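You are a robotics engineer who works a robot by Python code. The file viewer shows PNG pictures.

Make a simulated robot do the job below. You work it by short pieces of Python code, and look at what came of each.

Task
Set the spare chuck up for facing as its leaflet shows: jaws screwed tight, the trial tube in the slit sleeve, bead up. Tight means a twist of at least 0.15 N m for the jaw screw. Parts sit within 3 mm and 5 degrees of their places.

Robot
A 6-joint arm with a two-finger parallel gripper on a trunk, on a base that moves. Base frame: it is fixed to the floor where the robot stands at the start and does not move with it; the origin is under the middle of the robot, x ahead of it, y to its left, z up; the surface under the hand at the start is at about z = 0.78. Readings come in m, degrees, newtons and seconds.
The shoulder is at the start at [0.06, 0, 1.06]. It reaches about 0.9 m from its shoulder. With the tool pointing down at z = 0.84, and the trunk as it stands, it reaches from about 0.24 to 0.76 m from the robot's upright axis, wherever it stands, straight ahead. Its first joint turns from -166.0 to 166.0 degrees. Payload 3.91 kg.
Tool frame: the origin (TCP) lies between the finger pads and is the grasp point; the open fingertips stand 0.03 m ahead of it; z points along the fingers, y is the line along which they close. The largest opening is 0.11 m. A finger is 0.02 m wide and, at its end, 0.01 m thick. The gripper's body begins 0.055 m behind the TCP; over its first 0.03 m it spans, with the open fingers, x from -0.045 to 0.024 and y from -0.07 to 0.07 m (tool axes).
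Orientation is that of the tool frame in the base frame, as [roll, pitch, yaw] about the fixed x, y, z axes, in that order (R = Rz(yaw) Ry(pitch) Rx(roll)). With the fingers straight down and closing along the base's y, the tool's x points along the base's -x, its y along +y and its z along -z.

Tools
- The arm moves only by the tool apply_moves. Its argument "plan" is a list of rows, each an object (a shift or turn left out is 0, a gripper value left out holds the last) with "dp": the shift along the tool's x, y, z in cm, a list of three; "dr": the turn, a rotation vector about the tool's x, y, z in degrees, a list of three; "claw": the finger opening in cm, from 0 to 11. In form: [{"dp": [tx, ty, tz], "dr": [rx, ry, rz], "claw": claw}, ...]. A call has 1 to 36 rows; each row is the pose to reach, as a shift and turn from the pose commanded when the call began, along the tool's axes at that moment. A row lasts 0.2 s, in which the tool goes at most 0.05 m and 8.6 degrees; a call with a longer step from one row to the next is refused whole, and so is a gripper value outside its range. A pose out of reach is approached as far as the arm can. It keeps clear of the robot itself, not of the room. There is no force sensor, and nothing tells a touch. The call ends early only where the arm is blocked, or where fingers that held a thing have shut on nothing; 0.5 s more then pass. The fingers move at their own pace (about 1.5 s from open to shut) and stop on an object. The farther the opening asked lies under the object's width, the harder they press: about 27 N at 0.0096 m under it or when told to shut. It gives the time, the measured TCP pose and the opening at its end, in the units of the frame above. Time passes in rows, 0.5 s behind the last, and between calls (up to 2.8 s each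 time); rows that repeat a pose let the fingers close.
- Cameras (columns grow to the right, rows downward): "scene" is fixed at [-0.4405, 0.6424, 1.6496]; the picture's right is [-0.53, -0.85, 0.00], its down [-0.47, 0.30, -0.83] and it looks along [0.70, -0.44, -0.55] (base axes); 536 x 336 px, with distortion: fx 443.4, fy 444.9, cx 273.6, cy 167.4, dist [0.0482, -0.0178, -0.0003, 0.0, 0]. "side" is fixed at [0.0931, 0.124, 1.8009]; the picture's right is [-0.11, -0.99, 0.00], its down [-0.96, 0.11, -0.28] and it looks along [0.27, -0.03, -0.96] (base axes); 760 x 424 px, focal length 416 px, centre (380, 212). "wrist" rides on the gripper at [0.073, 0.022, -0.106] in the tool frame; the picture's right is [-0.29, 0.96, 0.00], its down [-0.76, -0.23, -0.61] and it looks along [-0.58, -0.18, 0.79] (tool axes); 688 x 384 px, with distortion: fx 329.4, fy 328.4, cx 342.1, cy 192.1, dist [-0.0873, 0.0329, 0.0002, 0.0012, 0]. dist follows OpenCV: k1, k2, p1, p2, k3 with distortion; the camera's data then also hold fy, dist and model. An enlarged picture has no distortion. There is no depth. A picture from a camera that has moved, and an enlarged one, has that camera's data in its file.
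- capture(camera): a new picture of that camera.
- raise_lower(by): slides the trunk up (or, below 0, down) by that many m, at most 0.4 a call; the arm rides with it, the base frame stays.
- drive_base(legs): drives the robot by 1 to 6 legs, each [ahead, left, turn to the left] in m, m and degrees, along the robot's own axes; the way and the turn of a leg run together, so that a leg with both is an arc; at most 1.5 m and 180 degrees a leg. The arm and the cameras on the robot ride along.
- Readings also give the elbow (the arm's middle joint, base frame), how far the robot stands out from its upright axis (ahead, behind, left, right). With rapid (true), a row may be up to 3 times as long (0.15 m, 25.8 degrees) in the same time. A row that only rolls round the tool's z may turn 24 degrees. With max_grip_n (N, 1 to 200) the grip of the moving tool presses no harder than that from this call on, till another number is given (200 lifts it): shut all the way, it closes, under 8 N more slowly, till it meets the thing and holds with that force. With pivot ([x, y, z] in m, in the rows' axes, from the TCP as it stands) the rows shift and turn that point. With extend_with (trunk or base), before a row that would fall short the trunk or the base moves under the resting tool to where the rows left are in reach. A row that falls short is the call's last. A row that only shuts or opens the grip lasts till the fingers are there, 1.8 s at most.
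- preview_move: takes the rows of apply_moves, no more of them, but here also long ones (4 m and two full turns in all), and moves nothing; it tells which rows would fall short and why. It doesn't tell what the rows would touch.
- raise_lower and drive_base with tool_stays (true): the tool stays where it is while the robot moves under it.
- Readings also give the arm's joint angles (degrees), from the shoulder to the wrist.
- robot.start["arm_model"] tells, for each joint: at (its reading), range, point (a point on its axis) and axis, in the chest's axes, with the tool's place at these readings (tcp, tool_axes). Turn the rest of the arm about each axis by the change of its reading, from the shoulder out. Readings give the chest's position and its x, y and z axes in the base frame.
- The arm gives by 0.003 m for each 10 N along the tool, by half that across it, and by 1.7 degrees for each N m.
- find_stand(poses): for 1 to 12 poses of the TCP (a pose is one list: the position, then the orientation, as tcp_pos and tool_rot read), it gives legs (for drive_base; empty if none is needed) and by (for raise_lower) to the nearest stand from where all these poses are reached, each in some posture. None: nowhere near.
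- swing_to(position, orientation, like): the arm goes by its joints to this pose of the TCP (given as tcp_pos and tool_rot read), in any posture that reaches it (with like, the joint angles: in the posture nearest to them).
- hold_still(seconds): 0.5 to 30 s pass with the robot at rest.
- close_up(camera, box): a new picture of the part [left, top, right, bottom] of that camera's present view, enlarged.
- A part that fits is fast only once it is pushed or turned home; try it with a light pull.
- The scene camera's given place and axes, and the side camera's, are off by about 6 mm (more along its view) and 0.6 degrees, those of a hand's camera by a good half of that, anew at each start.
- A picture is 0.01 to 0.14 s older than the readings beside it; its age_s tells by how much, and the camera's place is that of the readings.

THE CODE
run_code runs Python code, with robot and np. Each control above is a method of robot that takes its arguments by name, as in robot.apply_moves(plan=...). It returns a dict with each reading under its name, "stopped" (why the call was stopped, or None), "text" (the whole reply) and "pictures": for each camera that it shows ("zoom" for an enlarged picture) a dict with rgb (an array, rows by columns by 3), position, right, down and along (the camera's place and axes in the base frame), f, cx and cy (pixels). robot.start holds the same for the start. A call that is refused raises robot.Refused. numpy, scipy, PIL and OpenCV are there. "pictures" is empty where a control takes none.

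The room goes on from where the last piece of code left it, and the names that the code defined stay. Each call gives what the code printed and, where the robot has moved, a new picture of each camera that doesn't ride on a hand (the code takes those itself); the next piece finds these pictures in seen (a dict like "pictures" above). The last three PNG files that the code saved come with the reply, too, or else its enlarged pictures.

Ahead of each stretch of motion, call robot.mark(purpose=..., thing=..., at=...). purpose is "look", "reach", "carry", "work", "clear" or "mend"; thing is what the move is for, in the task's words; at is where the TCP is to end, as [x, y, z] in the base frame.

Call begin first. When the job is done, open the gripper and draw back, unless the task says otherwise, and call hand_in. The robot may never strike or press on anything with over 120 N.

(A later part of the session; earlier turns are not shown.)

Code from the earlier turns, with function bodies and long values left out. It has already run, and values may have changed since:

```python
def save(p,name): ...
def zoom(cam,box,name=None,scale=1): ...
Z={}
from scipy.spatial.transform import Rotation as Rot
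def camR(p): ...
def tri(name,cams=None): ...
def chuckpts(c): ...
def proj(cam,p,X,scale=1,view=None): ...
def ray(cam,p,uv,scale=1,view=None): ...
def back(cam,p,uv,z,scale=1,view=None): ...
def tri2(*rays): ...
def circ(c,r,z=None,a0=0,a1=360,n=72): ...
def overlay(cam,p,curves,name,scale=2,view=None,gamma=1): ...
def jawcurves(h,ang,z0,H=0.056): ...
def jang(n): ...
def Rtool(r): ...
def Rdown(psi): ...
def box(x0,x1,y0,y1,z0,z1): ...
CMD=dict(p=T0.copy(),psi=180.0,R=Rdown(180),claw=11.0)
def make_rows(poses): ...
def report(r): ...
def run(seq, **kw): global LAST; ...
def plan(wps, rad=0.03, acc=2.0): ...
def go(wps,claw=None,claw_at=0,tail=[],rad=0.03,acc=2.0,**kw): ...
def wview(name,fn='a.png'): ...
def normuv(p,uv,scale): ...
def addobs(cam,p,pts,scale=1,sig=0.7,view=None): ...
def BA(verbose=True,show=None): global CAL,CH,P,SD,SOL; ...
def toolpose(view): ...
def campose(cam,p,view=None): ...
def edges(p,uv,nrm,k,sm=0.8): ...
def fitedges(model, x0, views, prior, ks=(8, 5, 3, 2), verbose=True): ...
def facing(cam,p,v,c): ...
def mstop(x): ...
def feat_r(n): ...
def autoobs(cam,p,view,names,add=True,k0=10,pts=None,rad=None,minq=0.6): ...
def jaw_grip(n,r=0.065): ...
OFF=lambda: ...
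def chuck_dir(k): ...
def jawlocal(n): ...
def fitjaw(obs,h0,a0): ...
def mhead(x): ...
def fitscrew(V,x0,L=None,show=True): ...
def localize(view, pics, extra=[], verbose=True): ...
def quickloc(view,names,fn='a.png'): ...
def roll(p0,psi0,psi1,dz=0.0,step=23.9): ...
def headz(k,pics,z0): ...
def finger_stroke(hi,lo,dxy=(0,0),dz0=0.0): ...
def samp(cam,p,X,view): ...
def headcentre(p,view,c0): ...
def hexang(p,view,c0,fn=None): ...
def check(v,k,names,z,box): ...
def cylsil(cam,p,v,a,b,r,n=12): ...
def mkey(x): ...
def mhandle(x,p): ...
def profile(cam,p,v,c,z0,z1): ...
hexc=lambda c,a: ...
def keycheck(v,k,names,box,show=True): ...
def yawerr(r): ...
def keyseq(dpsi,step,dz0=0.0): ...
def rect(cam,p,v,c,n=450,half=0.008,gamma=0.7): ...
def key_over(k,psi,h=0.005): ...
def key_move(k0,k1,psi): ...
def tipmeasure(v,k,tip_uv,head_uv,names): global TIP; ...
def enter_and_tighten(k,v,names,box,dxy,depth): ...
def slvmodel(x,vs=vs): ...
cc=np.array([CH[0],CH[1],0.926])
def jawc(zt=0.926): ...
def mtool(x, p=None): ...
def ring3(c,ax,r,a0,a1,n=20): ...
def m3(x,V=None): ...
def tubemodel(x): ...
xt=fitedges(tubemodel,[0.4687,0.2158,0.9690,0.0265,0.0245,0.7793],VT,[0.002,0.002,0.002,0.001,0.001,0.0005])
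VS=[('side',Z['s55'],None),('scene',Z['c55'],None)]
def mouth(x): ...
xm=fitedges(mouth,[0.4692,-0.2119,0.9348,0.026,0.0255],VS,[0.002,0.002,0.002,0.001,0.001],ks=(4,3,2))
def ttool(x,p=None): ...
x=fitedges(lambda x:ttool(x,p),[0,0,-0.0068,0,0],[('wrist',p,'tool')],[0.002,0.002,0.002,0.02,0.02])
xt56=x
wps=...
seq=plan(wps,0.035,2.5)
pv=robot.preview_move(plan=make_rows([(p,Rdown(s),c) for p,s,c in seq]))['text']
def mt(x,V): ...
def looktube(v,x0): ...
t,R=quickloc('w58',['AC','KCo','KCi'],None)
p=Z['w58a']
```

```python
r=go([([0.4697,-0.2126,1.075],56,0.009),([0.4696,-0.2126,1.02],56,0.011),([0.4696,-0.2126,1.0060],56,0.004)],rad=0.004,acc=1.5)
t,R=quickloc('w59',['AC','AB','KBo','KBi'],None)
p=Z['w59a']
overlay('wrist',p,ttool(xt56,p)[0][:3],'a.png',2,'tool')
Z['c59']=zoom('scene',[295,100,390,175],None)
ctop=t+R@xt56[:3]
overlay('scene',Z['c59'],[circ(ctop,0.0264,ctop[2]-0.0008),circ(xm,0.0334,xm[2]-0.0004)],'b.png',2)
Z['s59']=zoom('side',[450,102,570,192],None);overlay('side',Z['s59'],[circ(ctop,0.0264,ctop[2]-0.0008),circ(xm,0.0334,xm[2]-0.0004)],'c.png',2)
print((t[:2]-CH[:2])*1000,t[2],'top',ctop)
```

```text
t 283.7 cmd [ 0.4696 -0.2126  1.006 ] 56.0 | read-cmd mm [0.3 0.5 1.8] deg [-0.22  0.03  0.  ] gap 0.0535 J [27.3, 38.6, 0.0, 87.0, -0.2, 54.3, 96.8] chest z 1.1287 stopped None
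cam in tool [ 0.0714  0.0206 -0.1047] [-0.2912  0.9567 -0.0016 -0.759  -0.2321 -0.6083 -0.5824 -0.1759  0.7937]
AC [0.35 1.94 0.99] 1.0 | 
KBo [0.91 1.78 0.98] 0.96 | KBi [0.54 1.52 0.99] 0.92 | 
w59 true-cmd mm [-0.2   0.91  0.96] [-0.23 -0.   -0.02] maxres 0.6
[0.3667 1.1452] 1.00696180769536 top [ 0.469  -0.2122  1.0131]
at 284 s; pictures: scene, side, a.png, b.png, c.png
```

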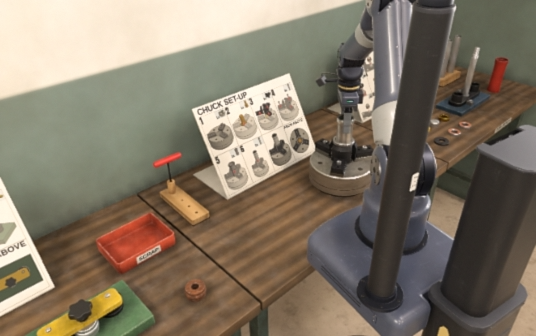

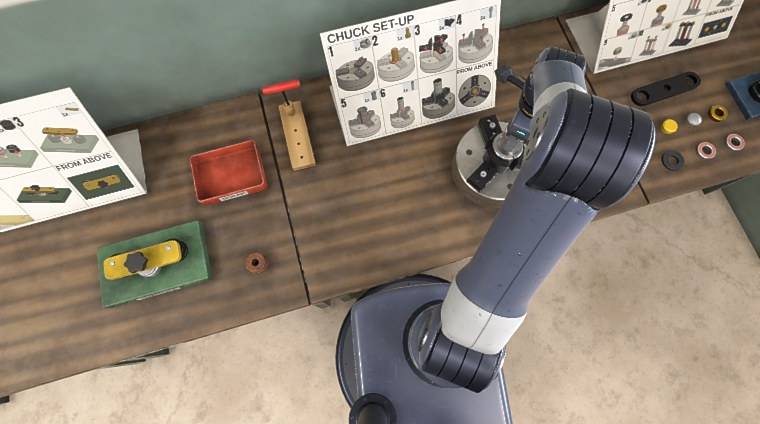

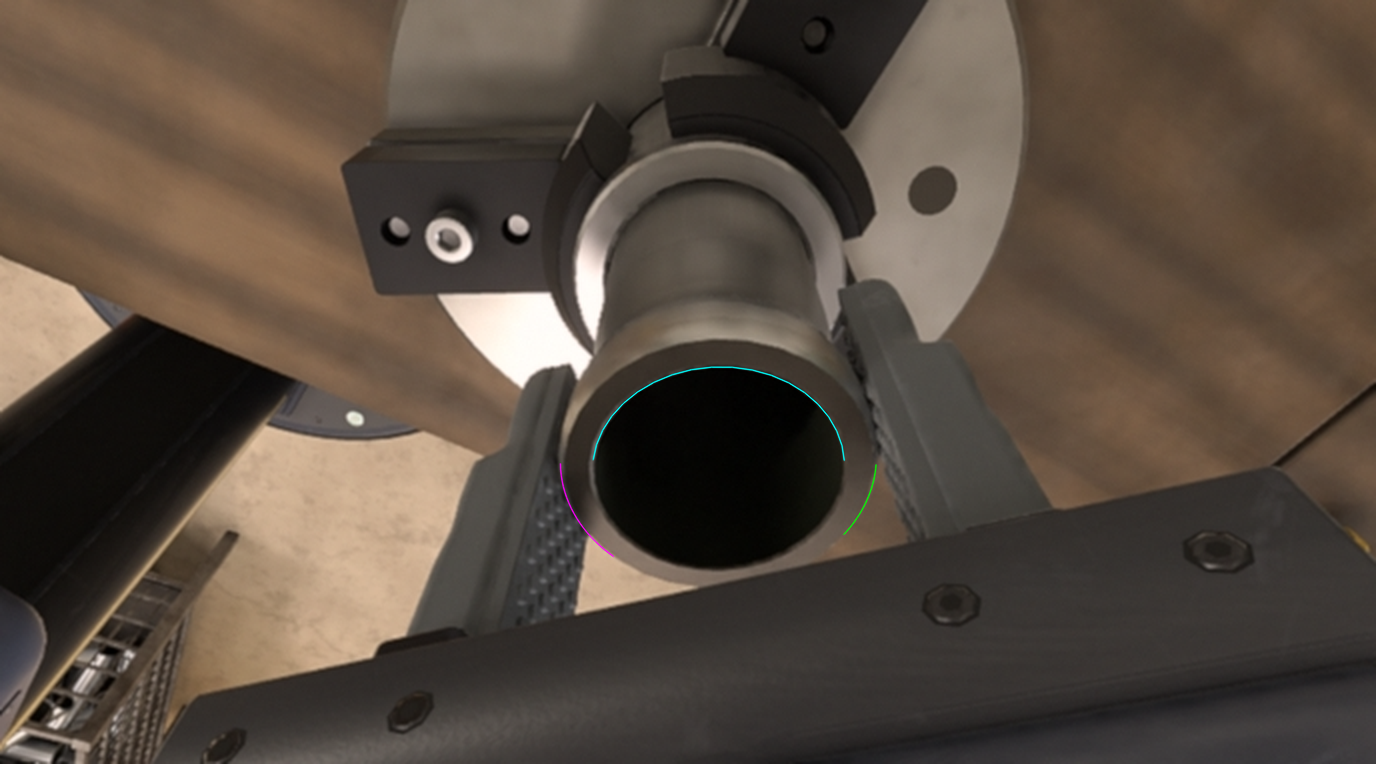

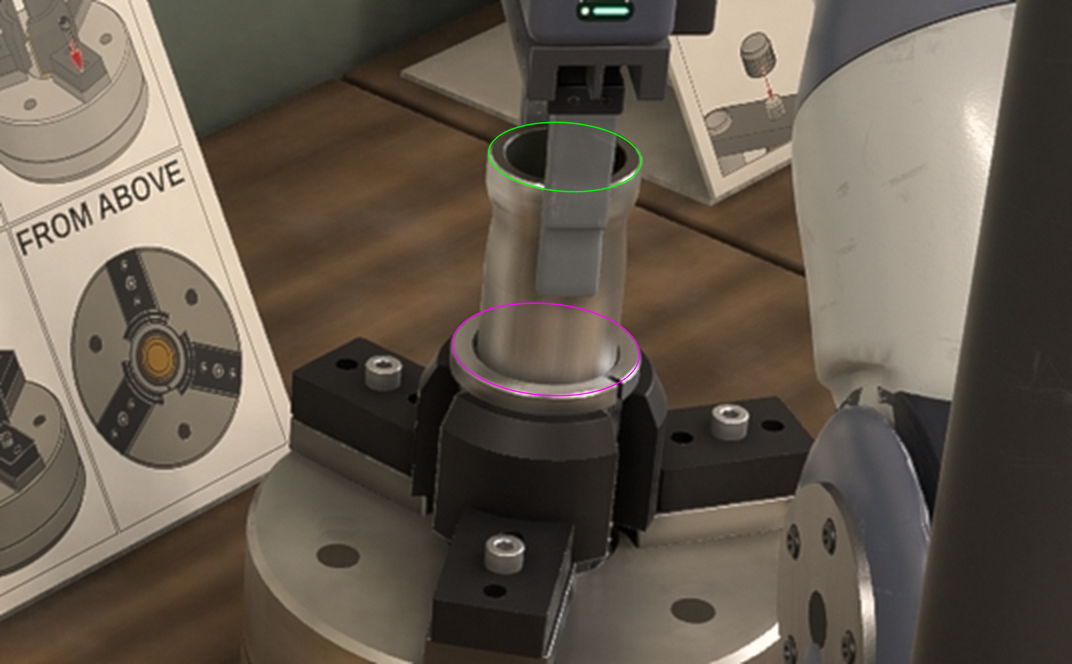

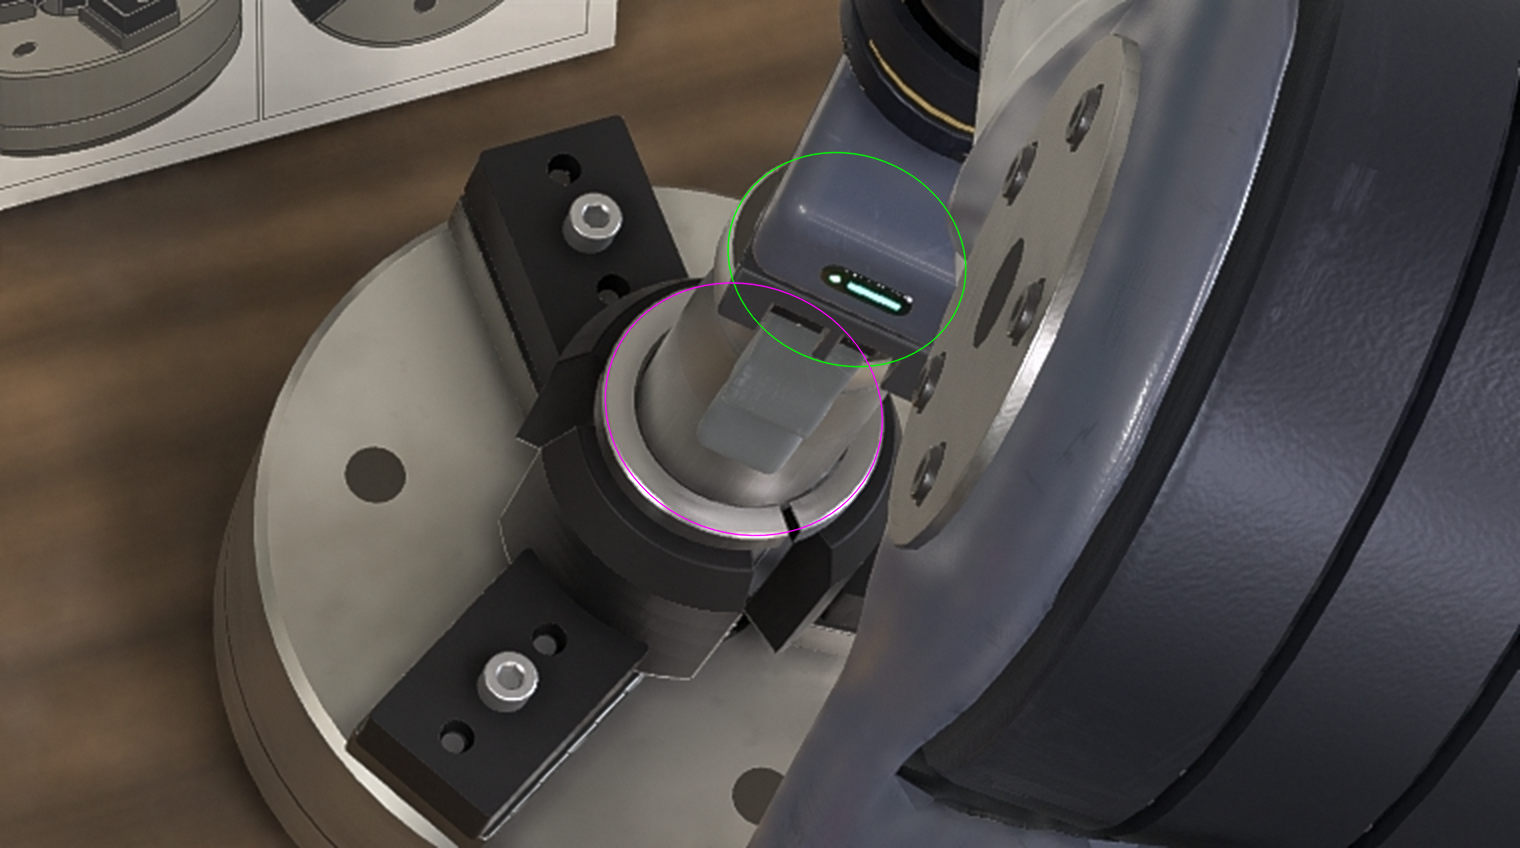

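```python
robot.mark(purpose='work',thing='trial tube pressed home on the stop',at=[0.4696,-0.2126,1.0035])
r=run([[[0.4696,-0.2126,1.0047],56,None],[[0.4696,-0.2126,1.0033],56,None]])
t,R=quickloc('w60',['AC','AB','KBo','KBi'],None)
p=Z['w60a']
overlay('wrist',p,ttool(xt56,p)[0][:3],'a.png',2,'tool')
Z['c60']=zoom('scene',[295,100,390,175],None)
overlay('scene',Z['c60'],[circ(ctop,0.0264,ctop[2]-0.0008),circ(xm,0.0334,xm[2]-0.0004)],'b.png',2)
print((t[:2]-CH[:2])*1000,t[2],'top',t+R@xt56[:3])
```

```text
t 284.4 cmd [ 0.4696 -0.2126  1.0033] 56 | read-cmd mm [-0.1  1.   4.5] deg [-0.42 -0.08  0.1 ] gap 0.0535 J [27.2, 38.5, 0.0, 87.2, -0.3, 54.0, 96.9] chest z 1.1289 stopped None
cam in tool [ 0.0719  0.0203 -0.1041] [-0.2915  0.9566  0.     -0.7598 -0.2315 -0.6075 -0.5812 -0.1771  0.7943]
AC [-0.1   1.41  0.99] 1.0 | 
KBo [0.65 1.57 0.98] 0.96 | KBi [0.34 1.27 0.98] 0.9 | 
w60 true-cmd mm [-0.61  1.54  3.49] [-0.4  -0.1   0.06] maxres 0.4
[-0.0463  1.776 ] 1.0067943503070556 top [ 0.4686 -0.2116  1.0129]
at 284 s; pictures: scene, side, a.png, b.png
```

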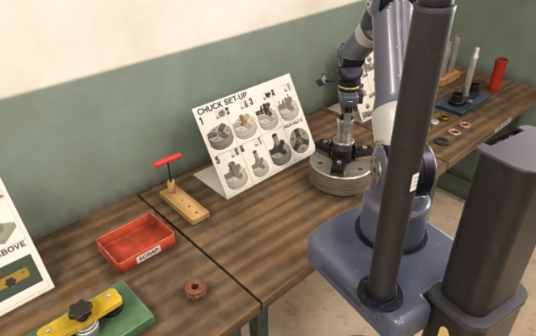

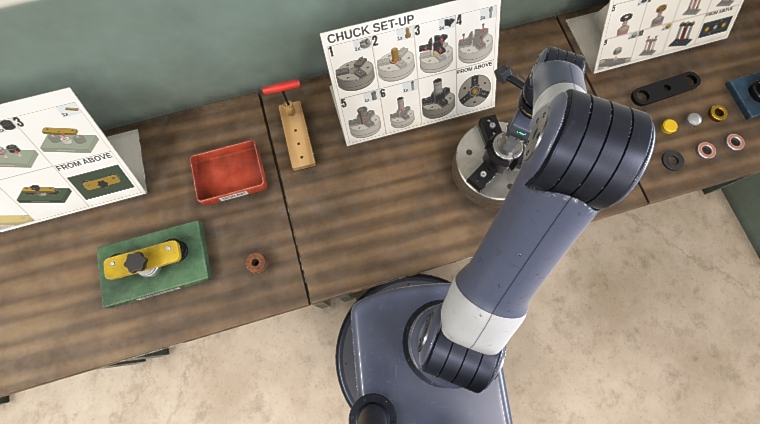

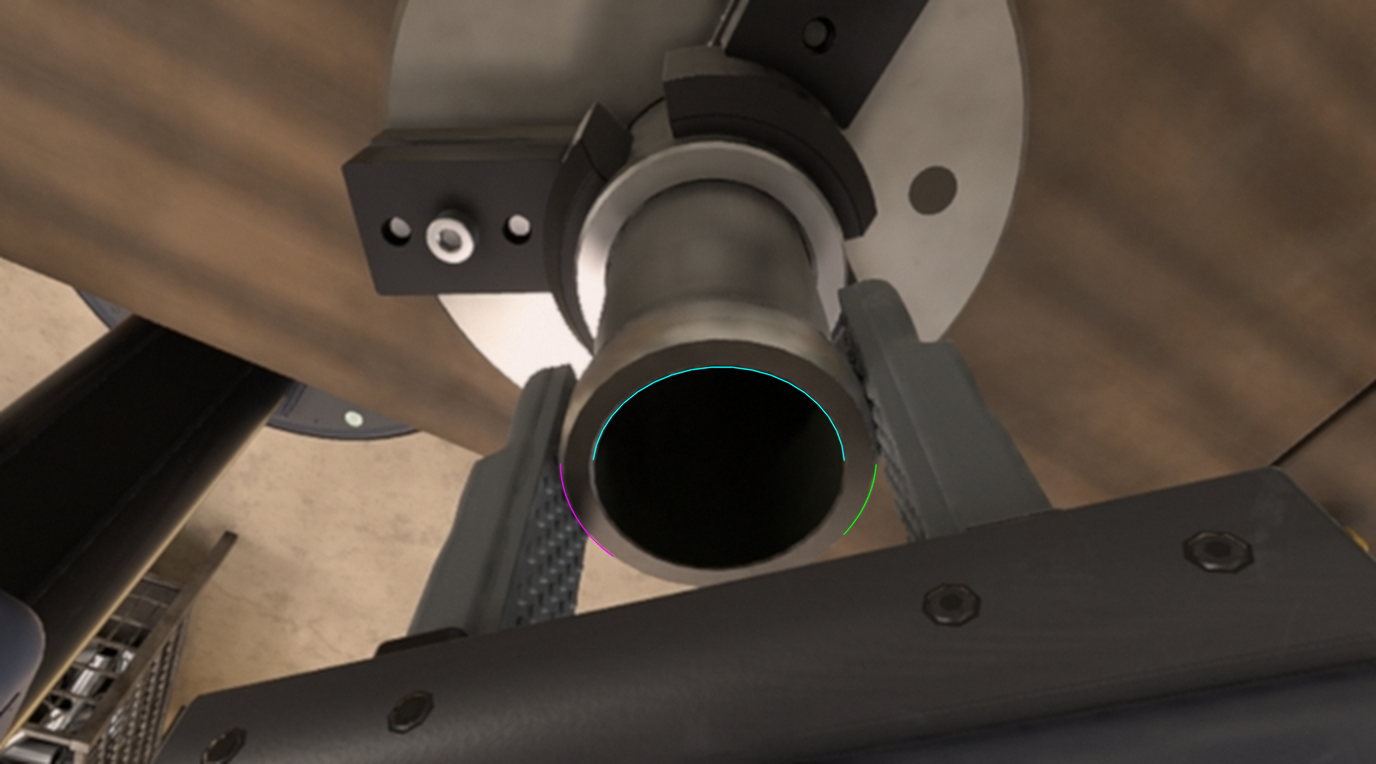

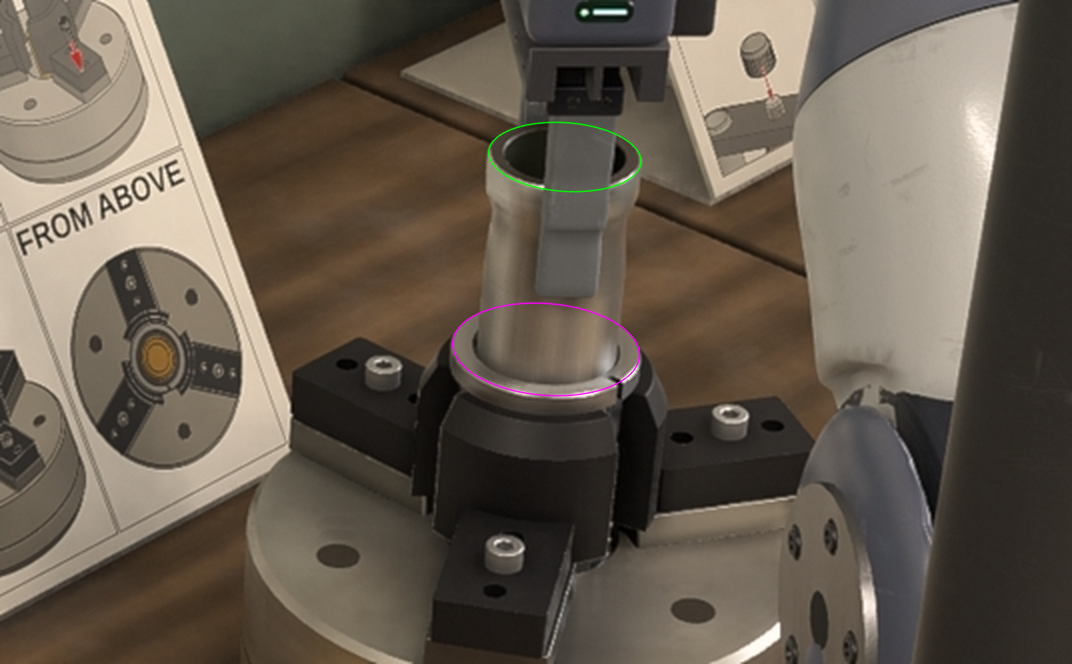

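```python
robot.mark(purpose='clear',thing='trial tube',at=[0.42,-0.07,1.14])
run([[[0.4696,-0.2126,1.0062],56,None],[[0.4696,-0.2126,1.0062],56,8.0]])
r=go([([0.4696,-0.2126,1.10],56,0.022),([0.42,-0.07,1.14],56,0.038)],rad=0.03)
Z['c61']=zoom('scene',[295,105,400,198],'a.png',2)
Z['s61']=zoom('side',[430,108,590,208],'b.png',2)
zoom('scene',[128,140,230,228],'c.png',2)
```

```text
t 285.5 cmd [ 0.4696 -0.2126  1.0062] 56 | read-cmd mm [ 0.1  2.2 -0.9] deg [-0.14 -0.03  0.1 ] gap 0.0805 J [27.3, 38.7, 0.0, 87.0, -0.1, 54.2, 96.7] chest z 1.1287 stopped None
t 288.5 cmd [ 0.42 -0.07  1.14] 56.0 | read-cmd mm [-1.6  1.8  1.2] deg [-0.14 -0.03  0.  ] gap 0.0805 J [10.7, 13.8, 0.0, 96.1, -0.1, 69.9, 113.3] chest z 1.1291 stopped None
at 289 s; pictures: scene, side, a.png, b.png, c.png
```

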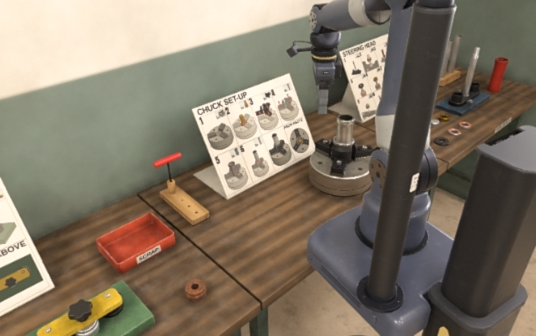

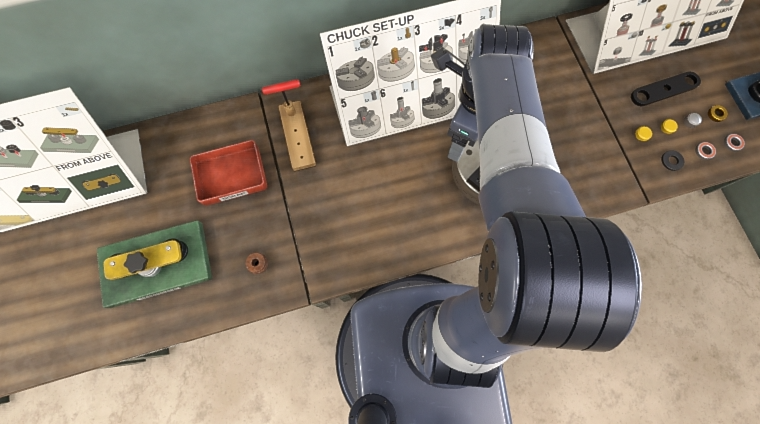

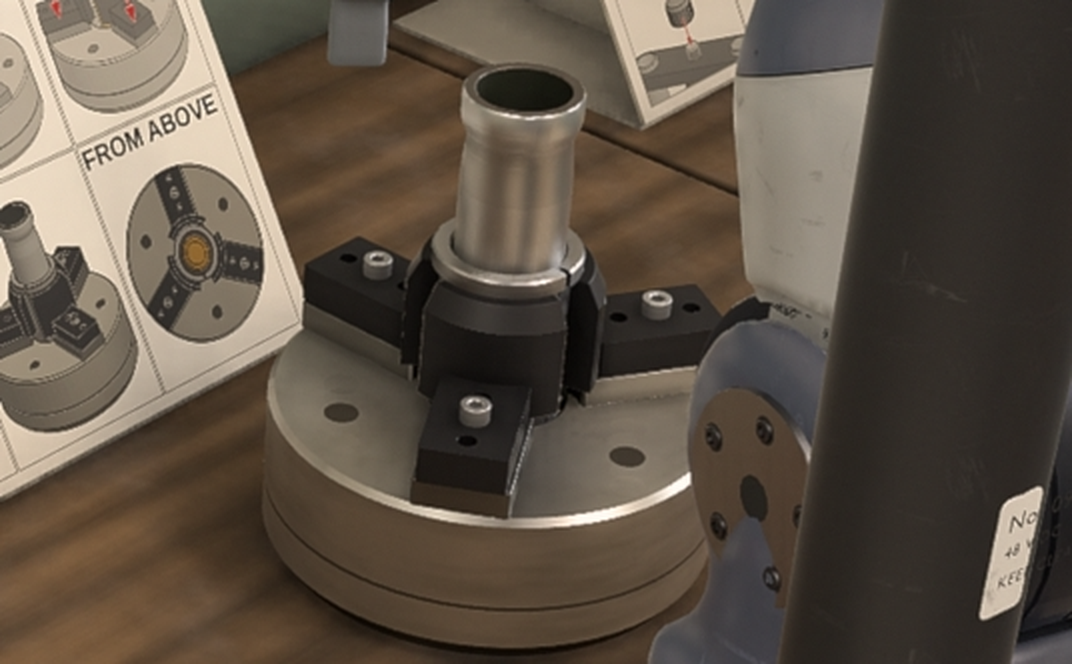

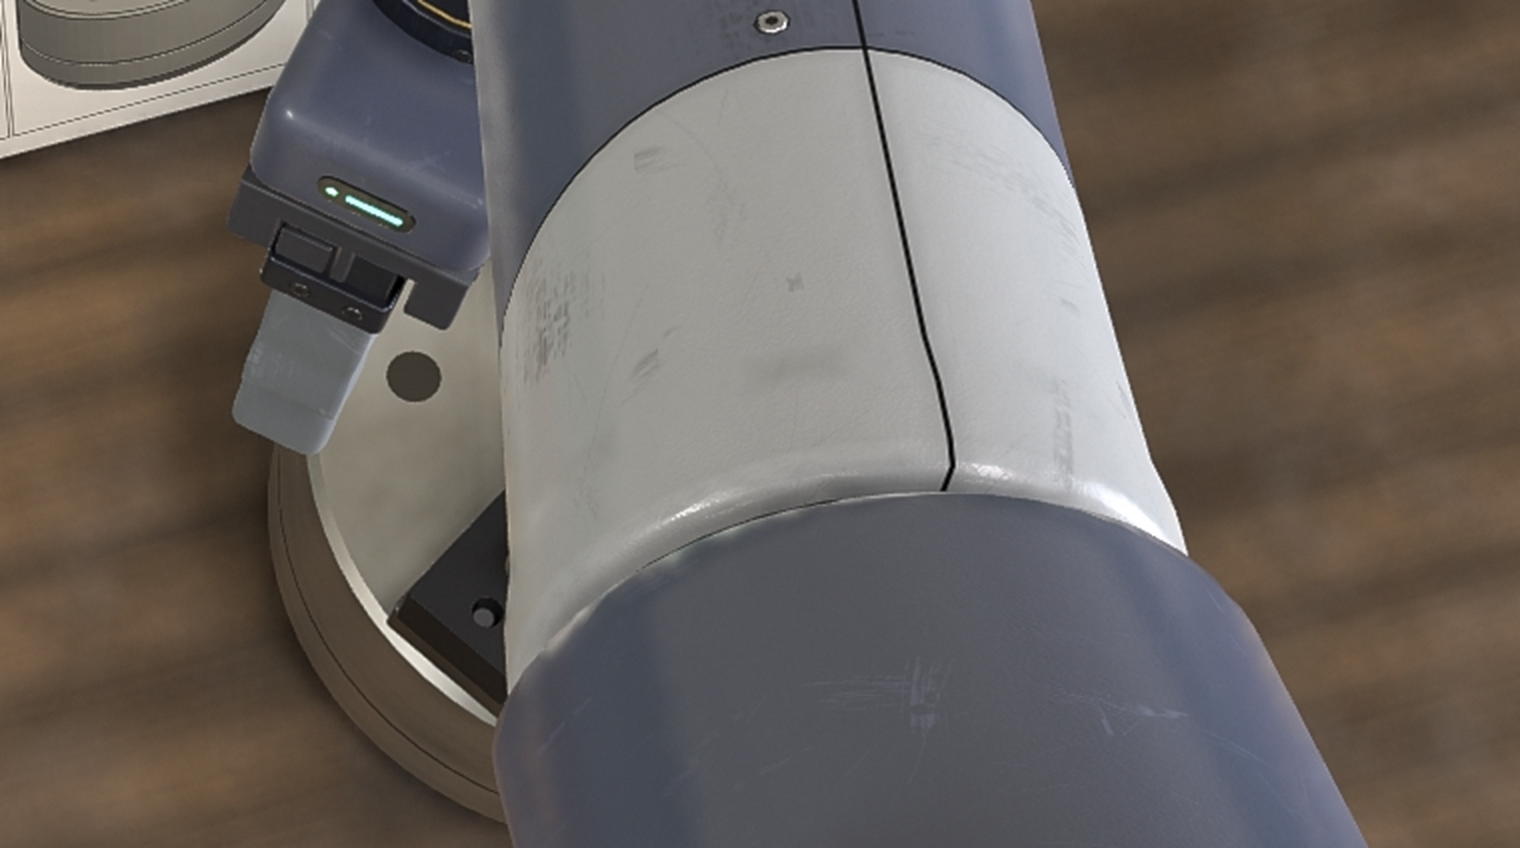

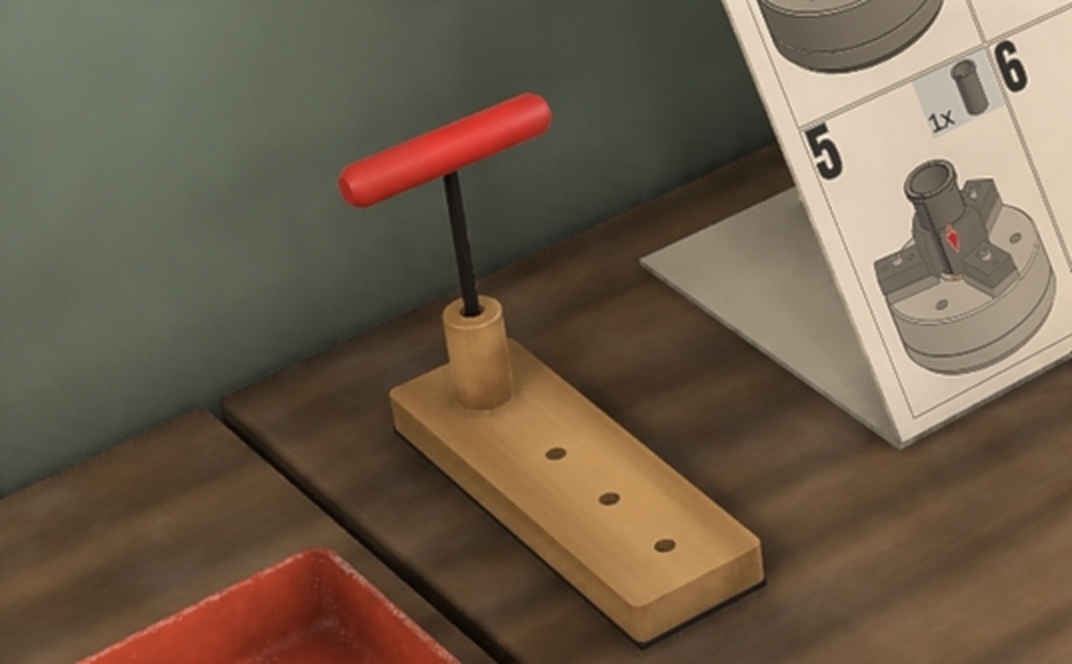

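```python
wview('w62',None);localize('w62',[])
p=Z['w62a']=zoom('wrist',[330,60,688,330],None)
Z['c62']=zoom('scene',[305,110,385,165],None)
a=np.radians(190.2)
cs=[circ(cc,0.0264,1.0122),circ(cc,0.0334,0.9348),np.array([[CH[0]+r*np.cos(a),CH[1]+r*np.sin(a),0.9352] for r in (0.026,0.04)])]
overlay('scene',Z['c62'],cs,'a.png',2);overlay('wrist',p,cs,'b.png',2,'w62')
```

```text
cam in tool [ 0.073   0.0205 -0.1055] [-0.2902  0.957  -0.0005 -0.7595 -0.2306 -0.6083 -0.5822 -0.1762  0.7937]
w62 true-cmd mm [-2.26  2.17  0.97] [-0.18 -0.02  0.01] maxres None
at 289 s; pictures: a.png, b.png
```

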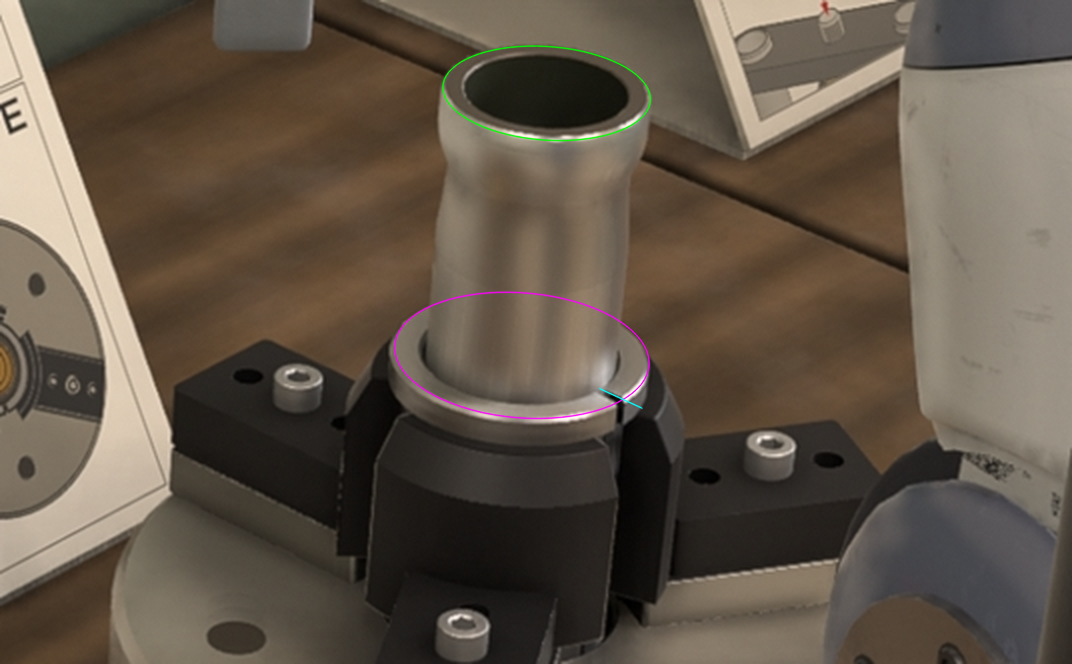

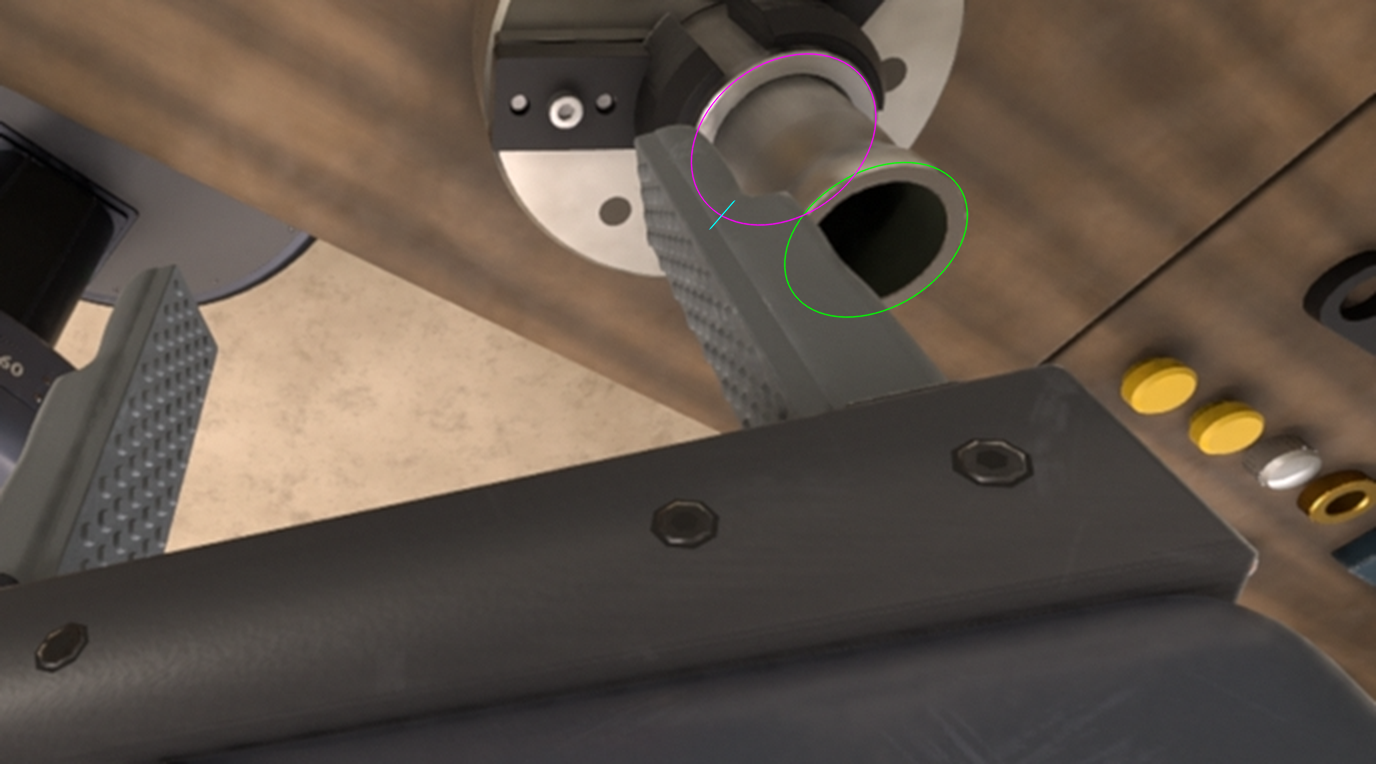

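Request:
hand_in()

```text
Handed in.
```

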